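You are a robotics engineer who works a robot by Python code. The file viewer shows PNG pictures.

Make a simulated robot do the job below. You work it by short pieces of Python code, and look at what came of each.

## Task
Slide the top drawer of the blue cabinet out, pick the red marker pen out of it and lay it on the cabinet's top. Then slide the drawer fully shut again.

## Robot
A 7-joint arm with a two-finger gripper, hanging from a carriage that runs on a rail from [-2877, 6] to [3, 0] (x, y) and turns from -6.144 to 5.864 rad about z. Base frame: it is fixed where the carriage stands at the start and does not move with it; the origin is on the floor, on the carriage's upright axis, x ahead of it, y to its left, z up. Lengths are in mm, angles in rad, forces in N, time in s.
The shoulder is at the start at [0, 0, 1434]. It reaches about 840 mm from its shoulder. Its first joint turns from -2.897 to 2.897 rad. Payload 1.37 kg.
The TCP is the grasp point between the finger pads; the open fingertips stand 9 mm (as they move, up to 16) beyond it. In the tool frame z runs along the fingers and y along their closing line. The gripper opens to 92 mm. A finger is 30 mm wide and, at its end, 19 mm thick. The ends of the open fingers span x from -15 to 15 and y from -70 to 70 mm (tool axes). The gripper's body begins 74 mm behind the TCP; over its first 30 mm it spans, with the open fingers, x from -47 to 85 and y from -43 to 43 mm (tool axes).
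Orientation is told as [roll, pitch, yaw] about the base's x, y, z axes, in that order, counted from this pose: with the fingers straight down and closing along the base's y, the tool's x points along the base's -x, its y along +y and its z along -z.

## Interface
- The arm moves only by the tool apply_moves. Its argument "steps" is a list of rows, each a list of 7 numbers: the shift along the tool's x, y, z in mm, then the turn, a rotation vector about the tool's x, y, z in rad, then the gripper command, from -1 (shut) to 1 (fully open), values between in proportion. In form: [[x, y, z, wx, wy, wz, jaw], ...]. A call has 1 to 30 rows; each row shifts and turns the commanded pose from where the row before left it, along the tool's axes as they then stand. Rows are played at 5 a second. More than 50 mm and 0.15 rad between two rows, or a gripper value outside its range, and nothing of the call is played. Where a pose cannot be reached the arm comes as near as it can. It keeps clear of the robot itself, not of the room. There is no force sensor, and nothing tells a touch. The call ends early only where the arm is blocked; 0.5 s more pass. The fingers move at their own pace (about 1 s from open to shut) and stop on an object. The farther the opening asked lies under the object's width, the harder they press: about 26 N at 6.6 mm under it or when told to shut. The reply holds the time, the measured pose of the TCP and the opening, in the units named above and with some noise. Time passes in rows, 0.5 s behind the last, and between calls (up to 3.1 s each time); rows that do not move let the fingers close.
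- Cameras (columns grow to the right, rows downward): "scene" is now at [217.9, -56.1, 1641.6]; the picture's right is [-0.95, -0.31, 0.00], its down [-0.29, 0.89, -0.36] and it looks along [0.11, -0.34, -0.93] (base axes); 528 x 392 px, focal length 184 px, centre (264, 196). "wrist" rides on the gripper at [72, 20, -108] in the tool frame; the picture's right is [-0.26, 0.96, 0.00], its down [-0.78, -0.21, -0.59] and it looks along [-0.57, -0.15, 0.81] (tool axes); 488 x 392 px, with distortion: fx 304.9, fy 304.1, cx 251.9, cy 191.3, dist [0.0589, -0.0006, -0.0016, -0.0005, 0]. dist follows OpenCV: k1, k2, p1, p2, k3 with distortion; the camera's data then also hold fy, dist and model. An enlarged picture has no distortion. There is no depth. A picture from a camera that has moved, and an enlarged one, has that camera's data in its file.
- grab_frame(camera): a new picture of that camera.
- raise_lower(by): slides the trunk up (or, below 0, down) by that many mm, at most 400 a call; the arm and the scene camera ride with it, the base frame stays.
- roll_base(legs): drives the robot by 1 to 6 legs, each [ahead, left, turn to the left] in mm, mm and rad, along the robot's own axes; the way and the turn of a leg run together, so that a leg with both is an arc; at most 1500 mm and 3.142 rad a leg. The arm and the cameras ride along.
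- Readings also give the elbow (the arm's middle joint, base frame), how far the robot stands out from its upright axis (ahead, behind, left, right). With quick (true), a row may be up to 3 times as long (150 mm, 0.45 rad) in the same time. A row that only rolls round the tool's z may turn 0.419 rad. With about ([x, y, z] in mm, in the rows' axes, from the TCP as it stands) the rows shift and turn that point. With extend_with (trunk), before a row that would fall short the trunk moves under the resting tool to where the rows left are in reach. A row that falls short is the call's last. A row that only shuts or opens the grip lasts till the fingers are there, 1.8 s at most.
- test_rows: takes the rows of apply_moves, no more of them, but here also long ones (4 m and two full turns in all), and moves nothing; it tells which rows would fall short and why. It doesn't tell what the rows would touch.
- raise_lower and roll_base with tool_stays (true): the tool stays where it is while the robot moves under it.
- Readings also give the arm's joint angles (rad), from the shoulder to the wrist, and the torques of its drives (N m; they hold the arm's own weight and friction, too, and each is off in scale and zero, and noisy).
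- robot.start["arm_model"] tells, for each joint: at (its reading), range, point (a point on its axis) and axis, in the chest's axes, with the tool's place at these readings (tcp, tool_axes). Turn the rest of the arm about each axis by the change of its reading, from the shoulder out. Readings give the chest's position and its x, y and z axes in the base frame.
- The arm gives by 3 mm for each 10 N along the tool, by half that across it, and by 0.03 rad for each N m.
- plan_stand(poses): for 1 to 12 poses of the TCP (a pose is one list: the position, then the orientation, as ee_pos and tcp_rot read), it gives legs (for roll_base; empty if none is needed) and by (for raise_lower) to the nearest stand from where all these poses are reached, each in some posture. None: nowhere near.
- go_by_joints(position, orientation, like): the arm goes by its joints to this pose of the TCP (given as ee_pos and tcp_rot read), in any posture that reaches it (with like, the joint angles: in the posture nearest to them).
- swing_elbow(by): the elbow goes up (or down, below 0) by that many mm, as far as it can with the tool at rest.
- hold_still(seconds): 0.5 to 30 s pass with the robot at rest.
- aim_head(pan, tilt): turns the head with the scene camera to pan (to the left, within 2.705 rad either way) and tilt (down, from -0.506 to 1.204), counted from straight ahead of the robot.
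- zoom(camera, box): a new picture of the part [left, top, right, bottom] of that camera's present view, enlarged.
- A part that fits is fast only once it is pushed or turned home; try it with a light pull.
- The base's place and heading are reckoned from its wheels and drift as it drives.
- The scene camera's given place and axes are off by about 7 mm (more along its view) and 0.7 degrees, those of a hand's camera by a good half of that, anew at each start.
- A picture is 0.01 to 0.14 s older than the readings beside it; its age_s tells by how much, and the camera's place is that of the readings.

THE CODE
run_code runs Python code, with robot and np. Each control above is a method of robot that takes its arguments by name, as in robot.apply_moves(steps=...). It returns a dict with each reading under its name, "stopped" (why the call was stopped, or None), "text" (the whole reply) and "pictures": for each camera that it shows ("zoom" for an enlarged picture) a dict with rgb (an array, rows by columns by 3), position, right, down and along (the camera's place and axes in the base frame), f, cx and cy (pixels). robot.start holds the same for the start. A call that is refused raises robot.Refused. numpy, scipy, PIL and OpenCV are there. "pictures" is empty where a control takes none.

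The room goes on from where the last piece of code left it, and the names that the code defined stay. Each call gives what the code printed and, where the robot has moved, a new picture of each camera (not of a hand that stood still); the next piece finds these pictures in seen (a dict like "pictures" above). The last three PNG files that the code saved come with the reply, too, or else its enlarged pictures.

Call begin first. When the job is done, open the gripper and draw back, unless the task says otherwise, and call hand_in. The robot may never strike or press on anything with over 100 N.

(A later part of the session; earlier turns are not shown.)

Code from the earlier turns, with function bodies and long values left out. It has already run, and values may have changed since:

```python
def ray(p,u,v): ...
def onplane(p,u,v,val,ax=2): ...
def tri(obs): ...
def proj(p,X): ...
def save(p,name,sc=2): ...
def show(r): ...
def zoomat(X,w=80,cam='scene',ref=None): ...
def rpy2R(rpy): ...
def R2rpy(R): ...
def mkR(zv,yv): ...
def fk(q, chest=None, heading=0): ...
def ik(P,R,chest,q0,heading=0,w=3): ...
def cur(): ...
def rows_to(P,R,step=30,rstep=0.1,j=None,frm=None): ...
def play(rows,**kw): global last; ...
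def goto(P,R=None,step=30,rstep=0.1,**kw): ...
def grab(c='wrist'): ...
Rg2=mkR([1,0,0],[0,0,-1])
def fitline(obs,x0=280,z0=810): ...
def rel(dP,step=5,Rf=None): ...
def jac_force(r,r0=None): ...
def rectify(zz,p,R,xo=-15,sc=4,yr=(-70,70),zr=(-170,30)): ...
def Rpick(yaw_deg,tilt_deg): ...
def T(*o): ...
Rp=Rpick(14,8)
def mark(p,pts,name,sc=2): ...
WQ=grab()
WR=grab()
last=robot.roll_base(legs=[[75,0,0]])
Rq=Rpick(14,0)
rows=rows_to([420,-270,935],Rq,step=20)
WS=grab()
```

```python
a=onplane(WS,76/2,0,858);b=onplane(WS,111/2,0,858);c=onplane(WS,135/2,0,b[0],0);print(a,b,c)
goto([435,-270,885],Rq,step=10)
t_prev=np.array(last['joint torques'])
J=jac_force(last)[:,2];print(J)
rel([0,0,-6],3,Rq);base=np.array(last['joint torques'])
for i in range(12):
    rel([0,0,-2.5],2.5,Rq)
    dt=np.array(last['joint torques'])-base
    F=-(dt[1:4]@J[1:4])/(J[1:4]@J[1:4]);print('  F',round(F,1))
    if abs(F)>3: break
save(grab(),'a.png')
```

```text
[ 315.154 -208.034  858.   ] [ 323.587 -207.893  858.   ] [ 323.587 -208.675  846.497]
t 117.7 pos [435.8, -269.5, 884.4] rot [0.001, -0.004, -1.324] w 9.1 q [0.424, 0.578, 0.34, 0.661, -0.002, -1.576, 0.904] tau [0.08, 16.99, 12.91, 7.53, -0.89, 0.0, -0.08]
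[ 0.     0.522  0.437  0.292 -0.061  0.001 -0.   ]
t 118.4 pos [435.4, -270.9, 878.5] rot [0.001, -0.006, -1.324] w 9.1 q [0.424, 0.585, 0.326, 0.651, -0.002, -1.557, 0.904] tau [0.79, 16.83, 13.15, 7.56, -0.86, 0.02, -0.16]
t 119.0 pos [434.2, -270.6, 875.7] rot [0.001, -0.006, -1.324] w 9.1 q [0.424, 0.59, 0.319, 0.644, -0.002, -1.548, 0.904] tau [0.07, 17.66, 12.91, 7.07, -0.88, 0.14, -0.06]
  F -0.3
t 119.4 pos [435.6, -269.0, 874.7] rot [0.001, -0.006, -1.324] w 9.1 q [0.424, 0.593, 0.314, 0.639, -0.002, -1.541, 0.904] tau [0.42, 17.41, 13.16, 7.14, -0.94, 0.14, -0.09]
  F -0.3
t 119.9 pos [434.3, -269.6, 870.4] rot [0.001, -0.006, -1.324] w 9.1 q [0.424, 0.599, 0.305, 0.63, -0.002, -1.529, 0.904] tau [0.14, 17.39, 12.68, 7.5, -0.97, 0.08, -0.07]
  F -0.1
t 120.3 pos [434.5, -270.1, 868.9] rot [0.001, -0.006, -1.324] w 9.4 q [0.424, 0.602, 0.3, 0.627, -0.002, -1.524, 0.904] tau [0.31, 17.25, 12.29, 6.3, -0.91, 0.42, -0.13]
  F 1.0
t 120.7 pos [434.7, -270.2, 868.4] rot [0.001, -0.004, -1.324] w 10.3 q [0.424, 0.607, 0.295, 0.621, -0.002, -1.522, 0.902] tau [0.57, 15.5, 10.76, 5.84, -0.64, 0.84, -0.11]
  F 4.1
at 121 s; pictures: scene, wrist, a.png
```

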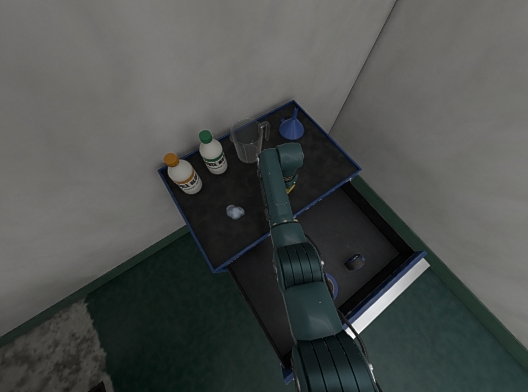

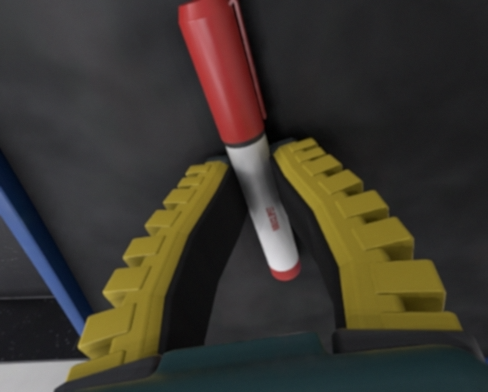

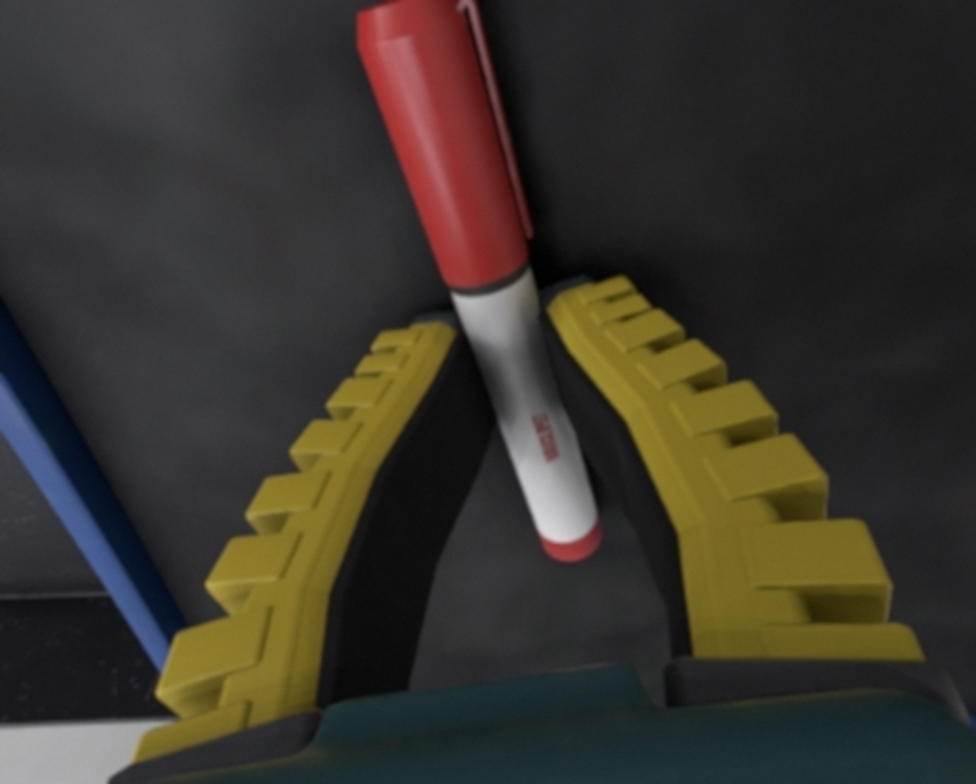

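```python
rel([0,0,1.5],2,Rq)
for j in (-0.75,-0.6,-0.4,-0.15):
    jaw=j;play([[0,0,0,0,0,0,jaw]]);print(j,last['ee_pos'],last['grip_width'])
save(grab(),'a.png')
rel([0,0,20],5,Rq)
rel([0,0,60],15,Rq)
WT=grab();save(WT,'b.png')
```

```text
t 121.2 pos [434.9, -270.4, 868.6] rot [0.001, -0.003, -1.324] w 10.0 q [0.424, 0.607, 0.297, 0.621, 0.0, -1.522, 0.902] tau [0.17, 16.25, 12.2, 6.84, -0.69, 0.25, -0.13]
-0.75 [435.0, -270.1, 868.8] 14.4
-0.6 [434.9, -270.1, 868.7] 19.8
-0.4 [434.9, -270.1, 868.7] 29.1
-0.15 [434.9, -270.1, 868.7] 39.9
t 125.3 pos [436.0, -269.6, 886.6] rot [0.001, -0.003, -1.324] w 39.9 q [0.424, 0.574, 0.349, 0.665, 0.0, -1.587, 0.902] tau [0.34, 17.87, 12.87, 7.05, -0.91, 0.11, -0.11]
t 126.7 pos [435.4, -269.6, 946.5] rot [0.007, -0.003, -1.325] w 39.9 q [0.424, 0.525, 0.476, 0.763, 0.0, -1.759, 0.902] tau [-0.01, 17.78, 13.04, 7.1, -0.89, 0.11, -0.07]
at 127 s; pictures: scene, wrist, a.png, b.png
```

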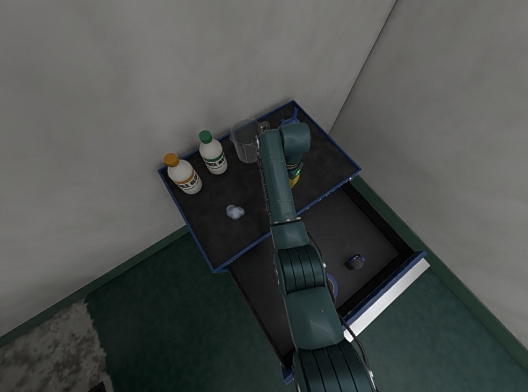

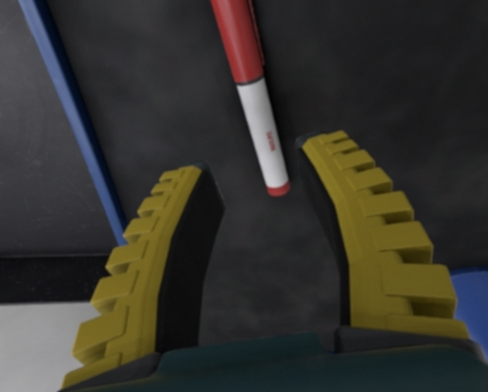

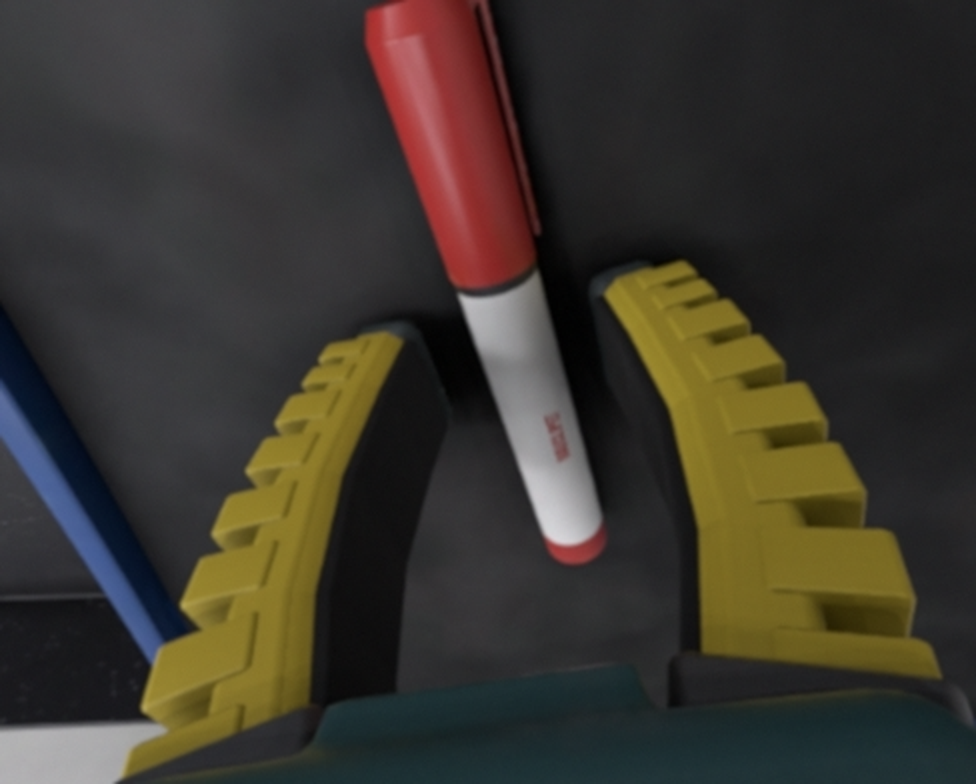

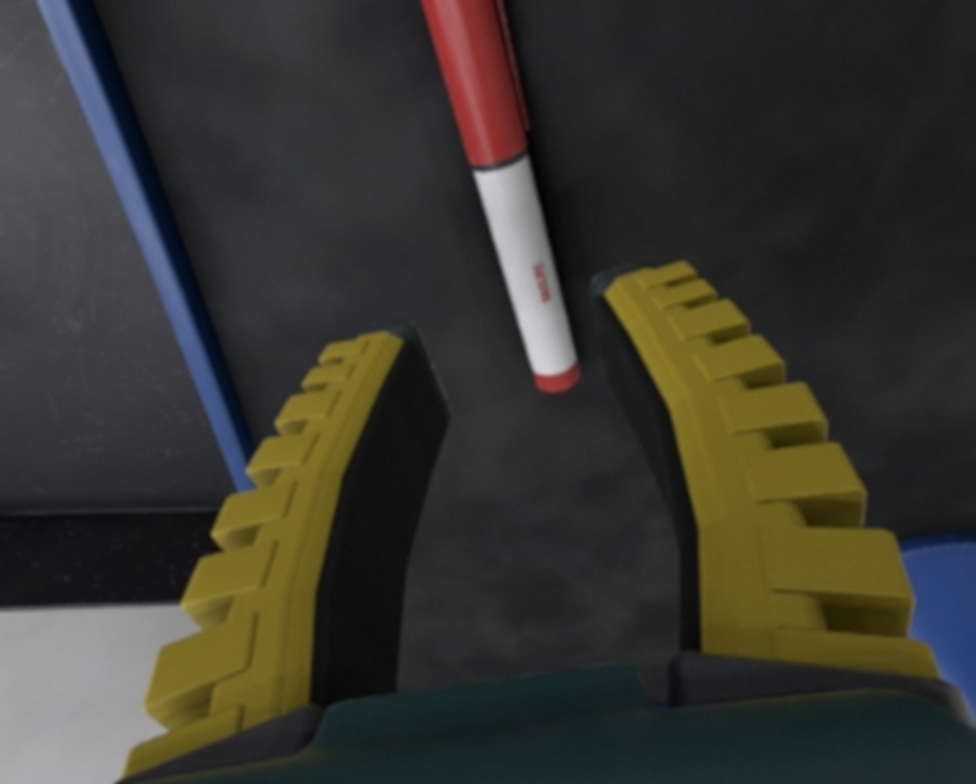

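```python
last=robot.raise_lower(by=110)
last=robot.roll_base(legs=[[-314,0,0]]);show(last)
r=robot.aim_head(pan=-0.5,tilt=1.0)
jaw=0.35;play([[0,0,0,0,0,0,jaw]])
last=robot.go_by_joints(position=[-180,-215,1087],orientation=list(map(float,R2rpy(Rg2))),like=[1.89,-0.37,0.098,1.569,-1.656,1.869,-0.284]);show(last)
save(zoomat([250,-230,800],240,'scene'),'a.png')
```

```text
stopped None
time_s 131.0
ee_pos [118.7, -269.5, 1056.1]
tcp_rot [0.007, -0.002, -1.33]
grip_width 39.9
joint angles [0.422, 0.524, 0.485, 0.761, 0.0, -1.763, 0.902]
joint torques [0.24, 17.33, 13.16, 6.97, -0.92, 0.05, -0.09]
elbow [-126.3, -93.9, 1255.5]
trunk travel left (down, up) [-484.0, 176.0]
robot x, y, heading [-330.8, 1.5, -0.001]
chest position [-331.8, 0.2, 1445.2]
stopped None
time_s 138.1
ee_pos [-178.7, -214.8, 1087.1]
tcp_rot [-1.574, 0.001, 1.568]
grip_width 63.0
joint angles [1.913, -0.496, 0.351, 1.447, -1.663, 1.899, -0.288]
joint torques [-0.26, 2.78, 6.76, 6.25, 1.31, 0.46, -0.07]
elbow [-313.0, 59.0, 1137.5]
trunk travel left (down, up) [-484.0, 176.0]
robot x, y, heading [-332.2, 1.1, -0.004]
chest position [-332.2, -0.3, 1435.1]
at 138 s; pictures: scene, wrist, a.png
```

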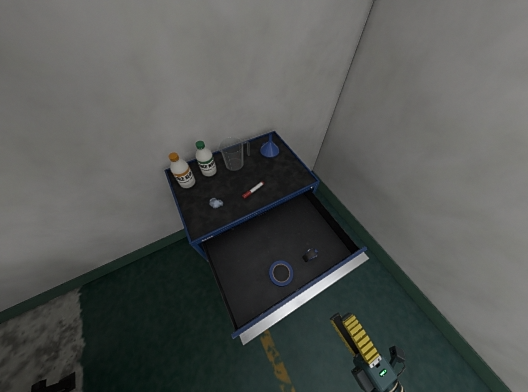

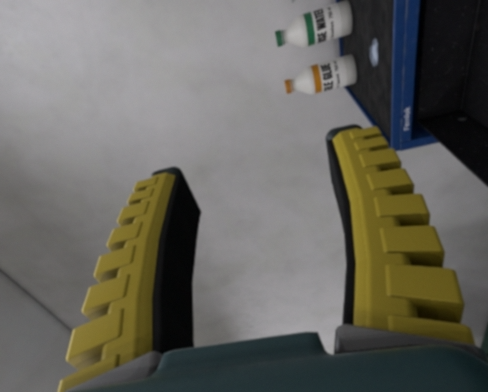

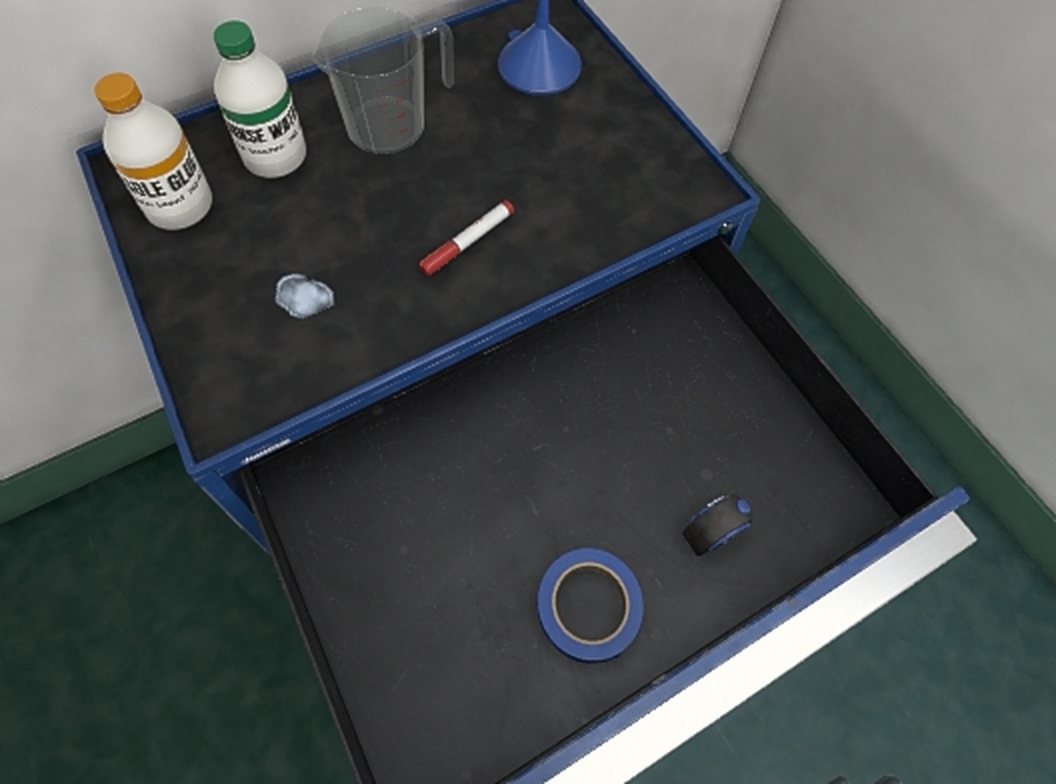

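```python
last=robot.raise_lower(by=-279);show(last)
goto([-150,-215,808],Rg2,step=10)
WU=grab()
goto([-109,-215,808],Rg2,step=8)
WV=grab();save(WV,'a.png')
save(zoomat([-110,-215,808],100,'scene'),'b.png')
```

```text
stopped None
time_s 142.0
ee_pos [-180.1, -215.0, 809.6]
tcp_rot [-1.574, 0.001, 1.568]
grip_width 63.0
joint angles [1.911, -0.489, 0.342, 1.452, -1.662, 1.901, -0.283]
joint torques [0.4, 2.34, 6.73, 6.55, 1.17, 0.44, -0.13]
elbow [-312.5, 57.1, 860.9]
trunk travel left (down, up) [-196.0, 464.0]
robot x, y, heading [-332.2, 1.1, -0.004]
chest position [-332.0, 0.5, 1155.8]
t 143.2 pos [-150.5, -213.5, 807.0] rot [-1.565, -0.001, 1.572] w 63.0 q [1.772, -0.513, 0.342, 1.468, -1.632, 1.765, -0.279] tau [-0.2, 1.67, 7.17, 6.79, 1.37, 0.41, -0.03]
t 144.8 pos [-108.5, -215.5, 808.1] rot [-1.573, 0.003, 1.569] w 63.0 q [1.564, -0.518, 0.342, 1.471, -1.569, 1.567, -0.279] tau [0.12, 1.69, 7.06, 7.3, 1.36, 0.39, -0.11]
at 145 s; pictures: scene, wrist, a.png, b.png
```

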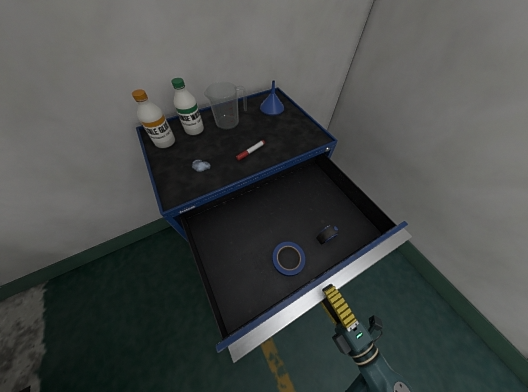

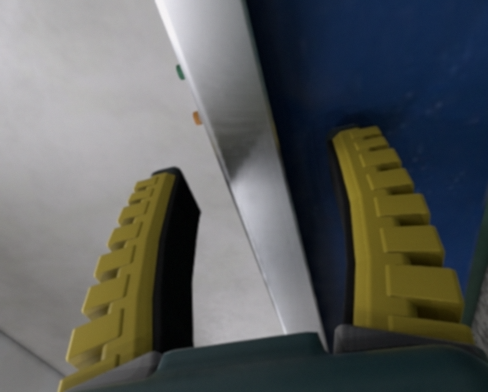

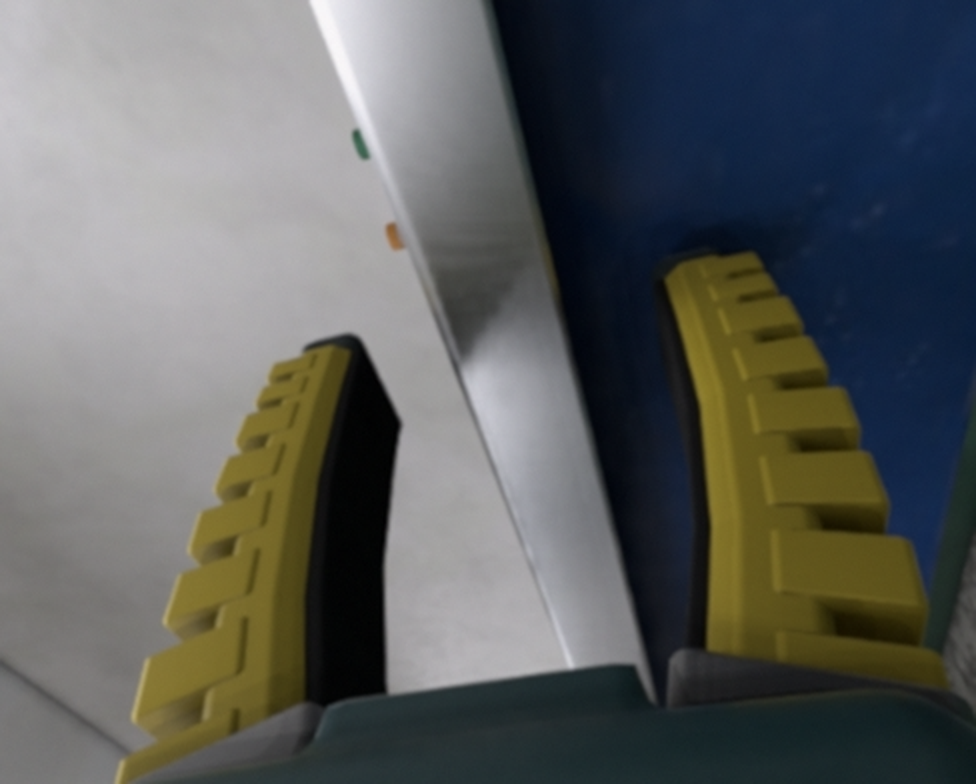

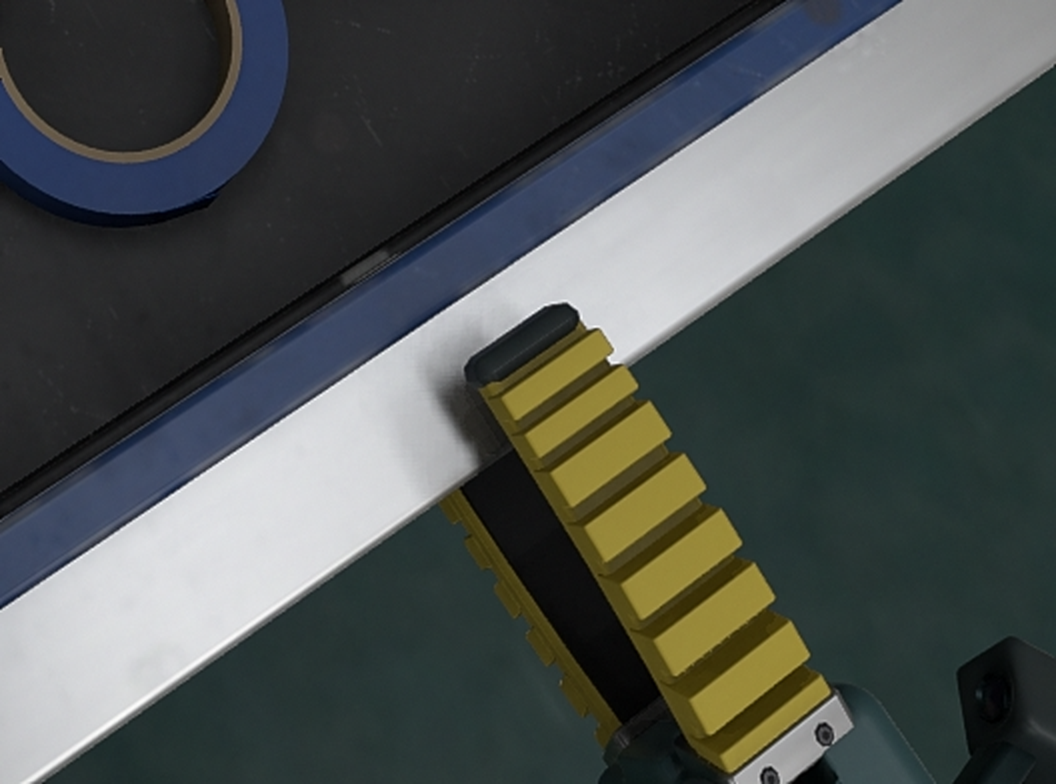

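```python
jaw=-1.0
play([[0,0,0,0,0,0,jaw]]*2);show(last)
print(robot.test_rows(steps=[[0,0,20.5,0,0,0,-1]]*20)['text'])
for d,st in [(10,3),(120,6),(120,6),(120,6)]:
    rel([d,0,0],st)
    if last['stopped']: break
save(zoomat([285,-215,808],200,'scene'),'b.png')
```

```text
stopped None
time_s 146.0
ee_pos [-106.9, -216.6, 809.1]
tcp_rot [-1.588, 0.004, 1.571]
grip_width 20.1
joint angles [1.555, -0.515, 0.337, 1.463, -1.548, 1.564, -0.29]
joint torques [0.8, 1.75, 6.84, 6.58, 0.61, 0.26, -0.11]
elbow [-331.3, 69.1, 860.6]
trunk travel left (down, up) [-196.0, 464.0]
robot x, y, heading [-332.1, 1.1, -0.004]
chest position [-331.5, 0.4, 1155.9]
every row is in reach
t 147.2 pos [-99.8, -216.2, 807.9] rot [-1.587, 0.004, 1.571] w 21.9 q [1.517, -0.515, 0.339, 1.464, -1.539, 1.525, -0.288] tau [-0.67, 2.65, 6.74, 6.07, 0.05, 0.04, -0.16]
t 151.5 pos [19.5, -215.3, 809.3] rot [-1.587, 0.004, 1.569] w 21.7 q [0.984, -0.396, 0.328, 1.382, -1.384, 1.012, -0.319] tau [-0.45, 3.93, 6.93, 6.02, -0.22, 0.36, -0.1]
t 155.9 pos [139.4, -216.9, 808.9] rot [-1.585, 0.002, 1.57] w 22.0 q [0.653, -0.117, 0.281, 1.161, -1.241, 0.698, -0.41] tau [-0.59, 8.42, 9.23, 6.48, -0.3, 0.74, -0.15]
t 160.2 pos [260.8, -217.3, 808.0] rot [-1.585, 0.002, 1.57] w 21.0 q [0.449, 0.312, 0.129, 0.806, -0.969, 0.557, -0.674] tau [-1.41, 13.53, 11.47, 6.83, -0.62, 0.73, -0.1]
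at 160 s; pictures: scene, wrist, b.png
```

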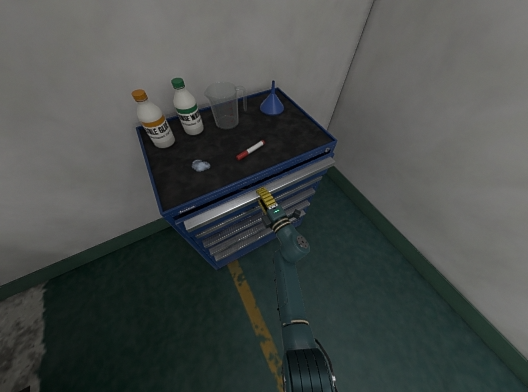

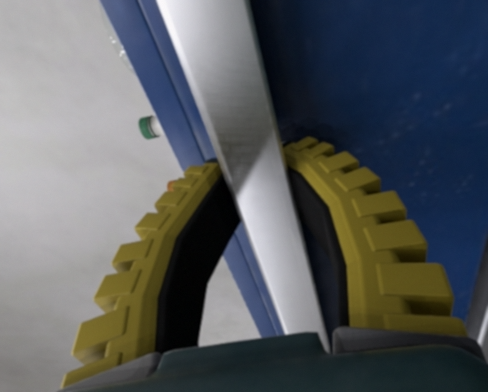

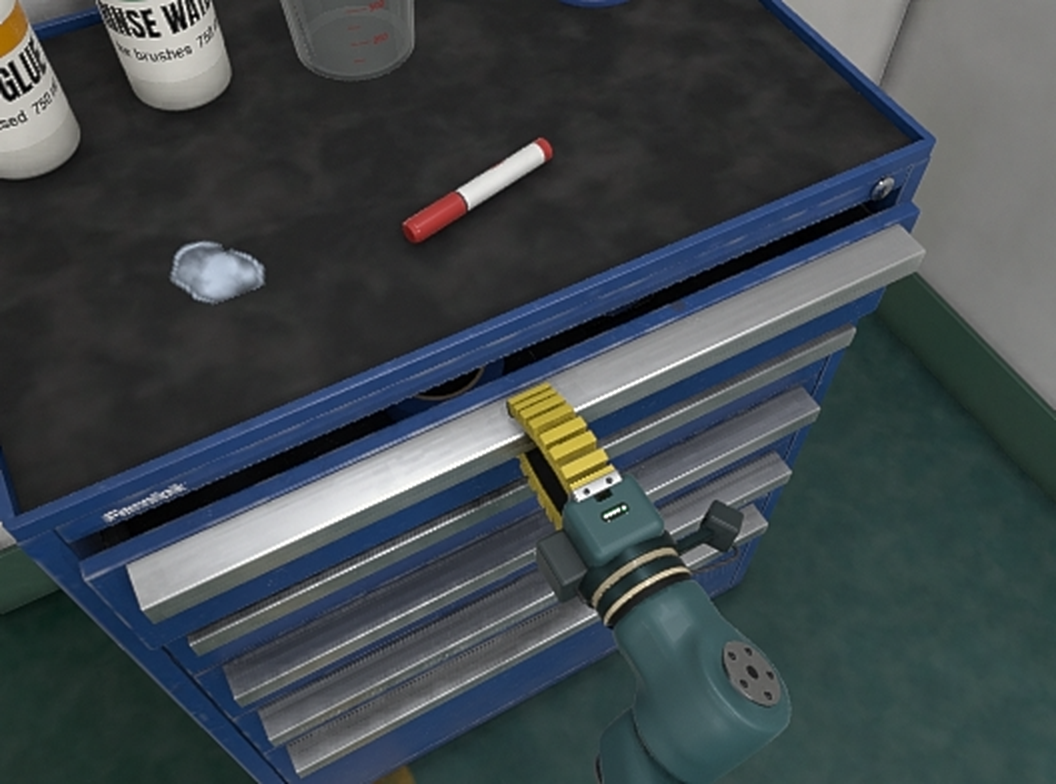

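```python
def force(r,base):
    J=jac_force(r)[:5];dt=(np.array(r['joint torques'])-base)[:5]
    return np.linalg.lstsq(J,dt,rcond=None)[0]
rel([16,0,0],4)
base=np.array(last['joint torques'])
for i in range(9):
    rel([3,0,0],3)
    F=force(last,base);print('   F',F)
    if abs(F[0])>14 or last['stopped']: break
save(zoomat([285,-215,808],200,'scene'),'b.png')
save(grab(),'a.png')
```

```text
t 161.4 pos [277.2, -216.8, 808.0] rot [-1.585, 0.002, 1.571] w 20.7 q [0.426, 0.389, 0.096, 0.742, -0.913, 0.552, -0.731] tau [-1.9, 15.17, 11.74, 7.51, -0.43, 1.44, -0.17]
t 161.9 pos [279.4, -217.0, 808.6] rot [-1.587, 0.002, 1.571] w 20.7 q [0.421, 0.405, 0.089, 0.726, -0.899, 0.552, -0.747] tau [-1.41, 15.39, 12.01, 8.08, -0.43, 1.54, -0.15]
   F [-2.234  0.027  1.372]
t 162.5 pos [284.4, -216.9, 808.3] rot [-1.587, 0.002, 1.571] w 19.8 q [0.417, 0.424, 0.079, 0.71, -0.883, 0.553, -0.763] tau [-0.69, 15.49, 11.87, 7.67, -0.34, 1.43, -0.22]
   F [-0.12  -1.879  0.1  ]
t 163.1 pos [286.5, -217.4, 808.4] rot [-1.587, 0.002, 1.571] w 20.5 q [0.414, 0.438, 0.073, 0.698, -0.873, 0.553, -0.773] tau [-1.05, 14.87, 11.9, 7.85, -0.56, 1.29, -0.05]
   F [-3.582 -0.029  1.328]
t 163.5 pos [286.9, -217.2, 808.8] rot [-1.587, 0.002, 1.571] w 20.9 q [0.41, 0.449, 0.068, 0.689, -0.866, 0.553, -0.782] tau [-1.17, 14.76, 11.98, 7.83, -0.6, 0.97, -0.07]
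   F [-4.04   0.324  1.516]
t 164.0 pos [289.4, -217.0, 808.5] rot [-1.587, 0.002, 1.571] w 22.3 q [0.408, 0.459, 0.065, 0.681, -0.859, 0.553, -0.789] tau [-1.8, 15.59, 12.5, 7.51, -0.79, 0.79, -0.06]
   F [ 1.288 -0.492  0.161]
t 164.5 pos [290.2, -216.8, 808.4] rot [-1.587, 0.003, 1.571] w 23.3 q [0.405, 0.468, 0.061, 0.674, -0.852, 0.553, -0.794] tau [-3.07, 15.65, 11.22, 6.3, -1.13, 0.41, -0.09]
   F [10.019 -1.473 -4.401]
t 165.0 pos [295.5, -216.1, 812.3] rot [-1.589, 0.003, 1.573] w 22.2 q [0.401, 0.487, 0.056, 0.658, -0.843, 0.555, -0.803] tau [-2.76, 13.83, 8.38, 4.11, -1.09, -0.12, -0.19]
   F [ 15.972  -4.047 -10.729]
at 165 s; pictures: scene, wrist, b.png, a.png
```

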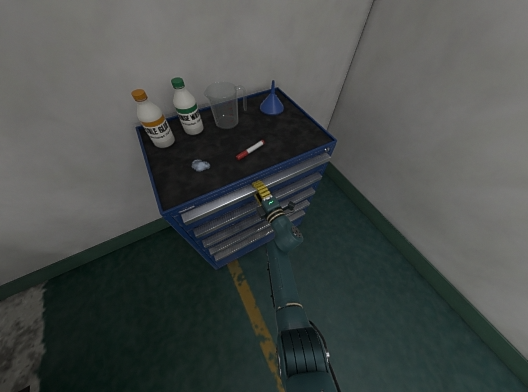

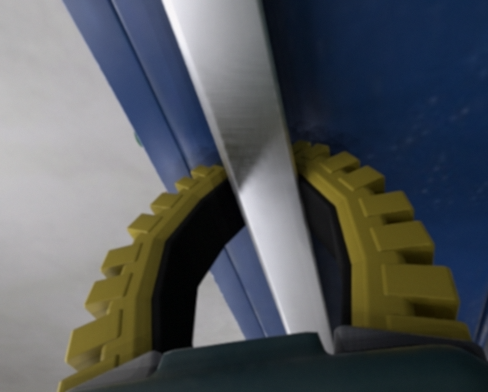

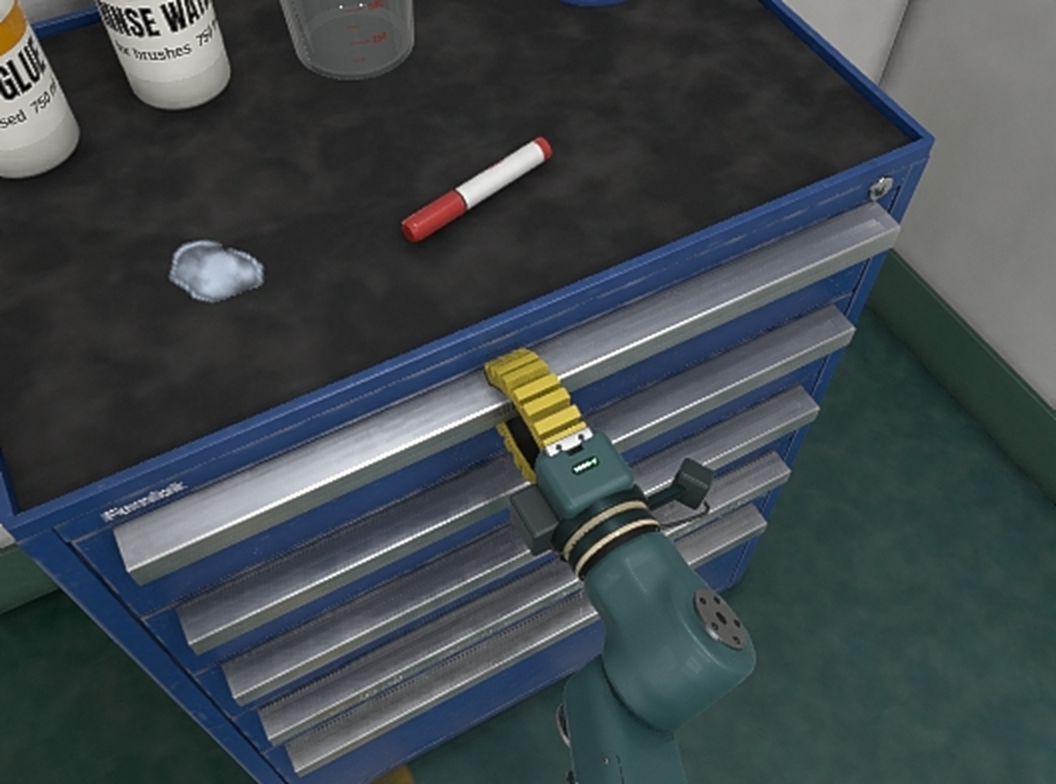

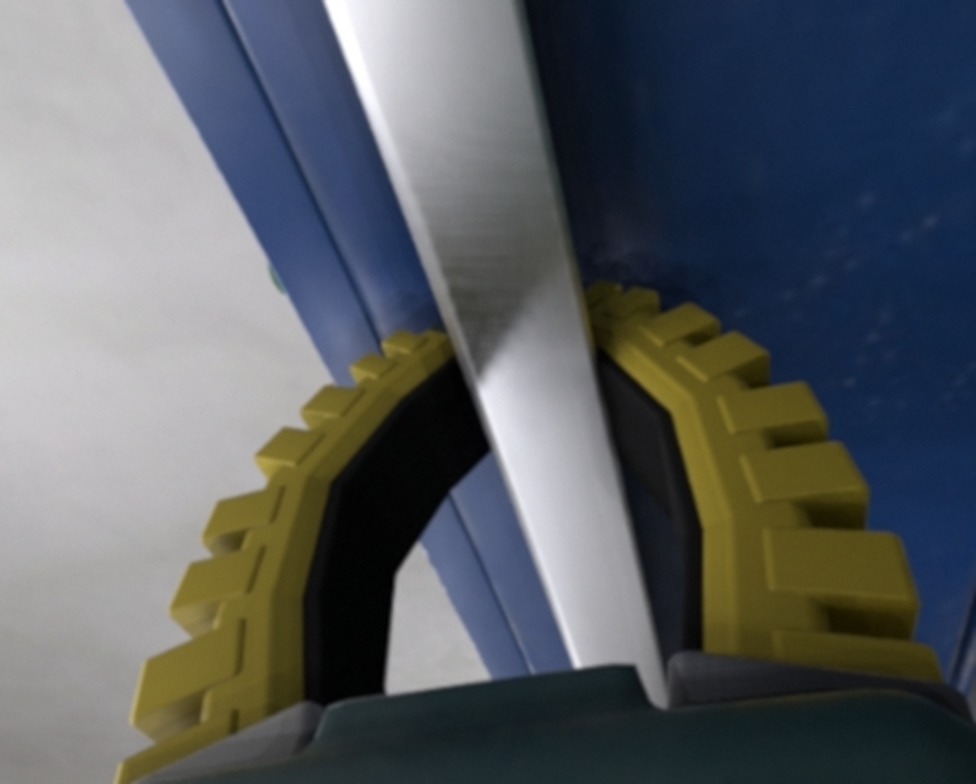

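```python
rel([-6,0,0],3)
jaw=0.35
play([[0,0,0,0,0,0,jaw]]*2);show(last)
rel([-40,0,-2],6)
rel([-60,0,0],15)
jaw=1.0
play([[0,0,0,0,0,0,jaw]]*2)
WX=grab();save(WX,'a.png')
rel([-120,0,0],25)
r=robot.aim_head(pan=-0.3,tilt=0.8)
ref=grab('scene')
save(zoomat([300,30,790],100,'scene',ref),'b.png');save(zoomat([300,-510,790],100,'scene',ref),'c.png')
```

```text
t 165.6 pos [295.3, -215.4, 812.1] rot [-1.593, 0.004, 1.572] w 21.5 q [0.405, 0.471, 0.059, 0.67, -0.846, 0.559, -0.801] tau [-0.6, 13.68, 10.89, 7.33, -0.55, 1.12, -0.23]
stopped None
time_s 166.6
ee_pos [291.8, -214.9, 808.4]
tcp_rot [-1.575, 0.005, 1.57]
grip_width 62.4
joint angles [0.407, 0.459, 0.07, 0.675, -0.88, 0.545, -0.77]
joint torques [0.41, 15.26, 12.05, 7.8, -0.14, 0.97, -0.01]
elbow [-171.3, -70.3, 903.4]
trunk travel left (down, up) [-196.0, 464.0]
robot x, y, heading [-332.2, 1.1, -0.004]
chest position [-331.8, 0.7, 1158.2]
t 168.5 pos [252.5, -217.5, 806.8] rot [-1.575, 0.003, 1.57] w 62.4 q [0.463, 0.276, 0.154, 0.829, -1.016, 0.555, -0.63] tau [0.64, 13.39, 11.91, 8.31, 0.0, 0.94, -0.03]
t 169.7 pos [192.1, -216.3, 807.2] rot [-1.573, 0.004, 1.571] w 62.4 q [0.557, 0.04, 0.25, 1.019, -1.175, 0.613, -0.475] tau [0.87, 11.12, 11.1, 7.46, 0.34, 0.75, -0.09]
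t 172.1 pos [71.9, -214.9, 806.6] rot [-1.572, 0.005, 1.571] w 92.0 q [0.822, -0.307, 0.34, 1.29, -1.346, 0.852, -0.337] tau [0.9, 6.84, 9.07, 7.27, 0.84, 0.63, -0.13]
at 173 s; pictures: scene, wrist, a.png, b.png, c.png
```

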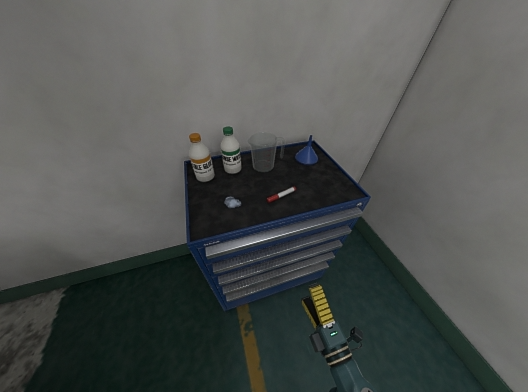

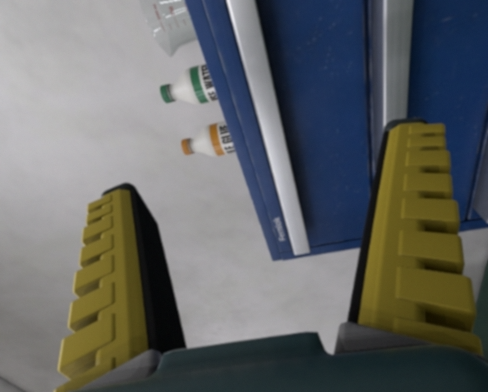

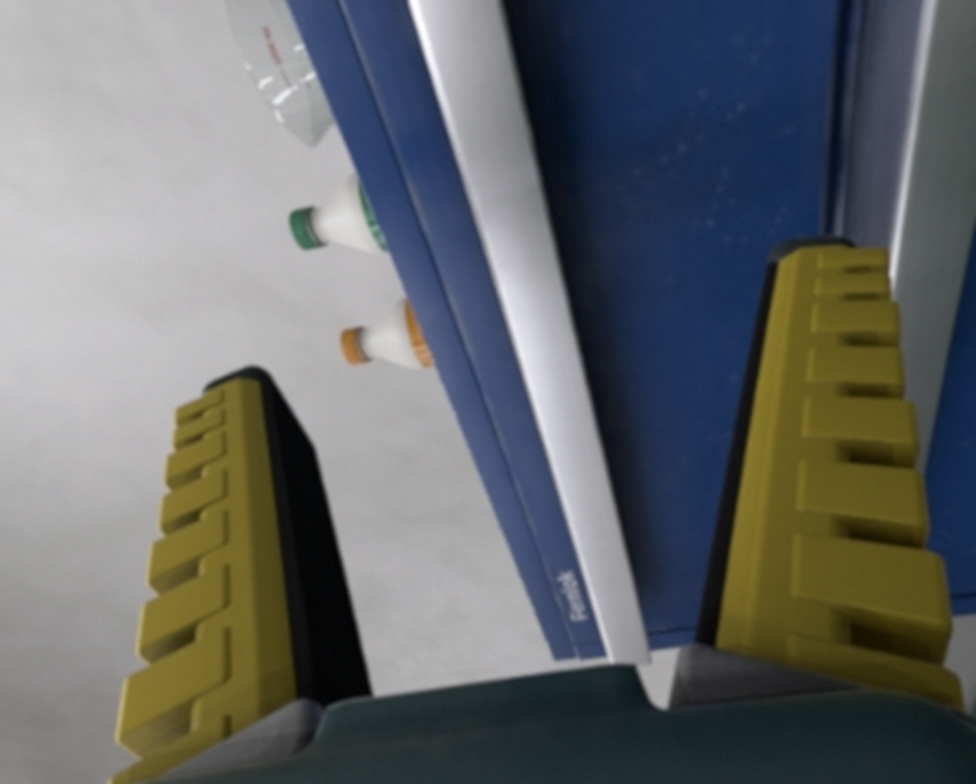

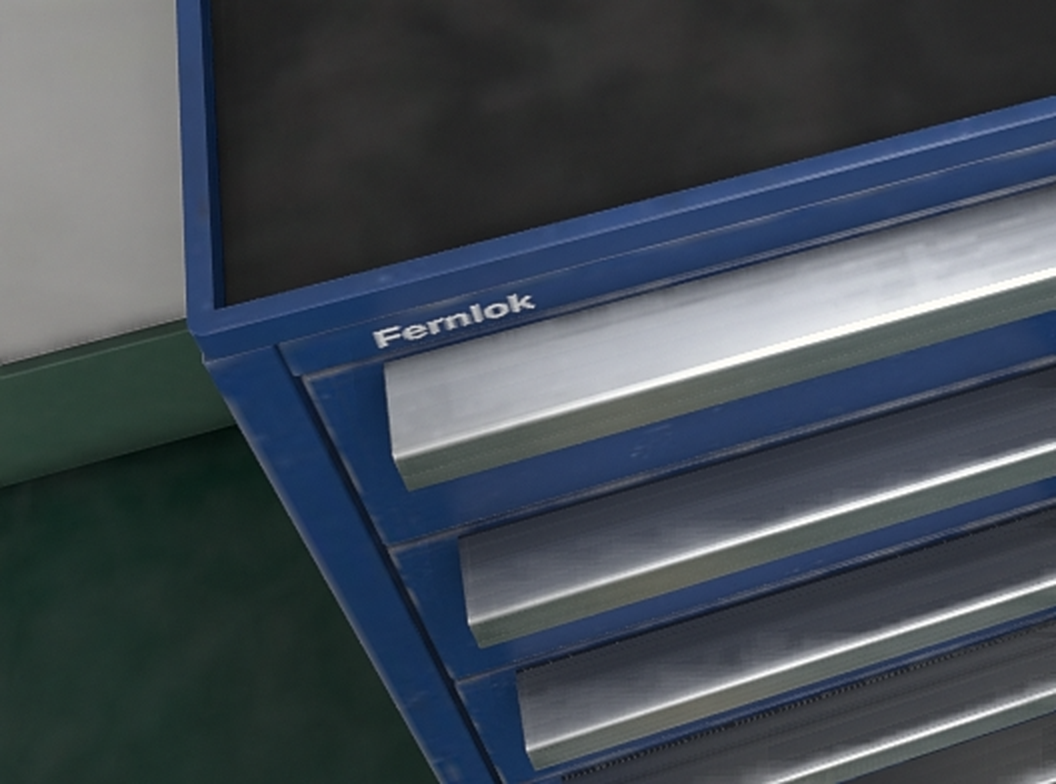

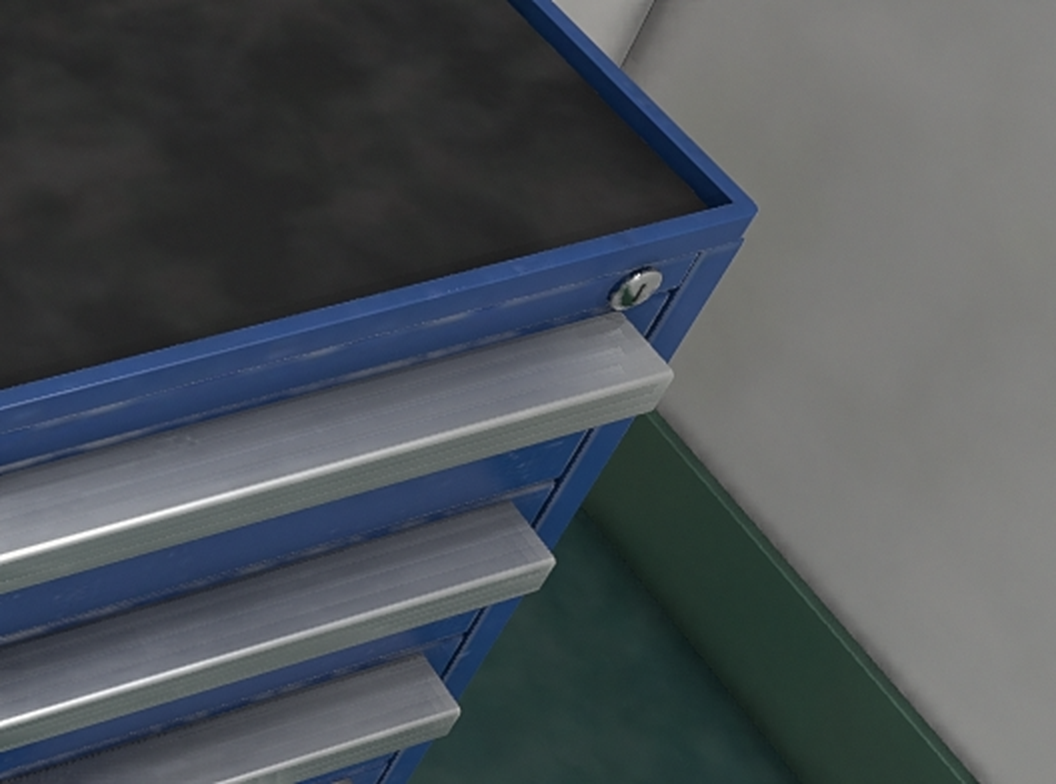

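Request:
hand_in()

```text
Handed in.
```

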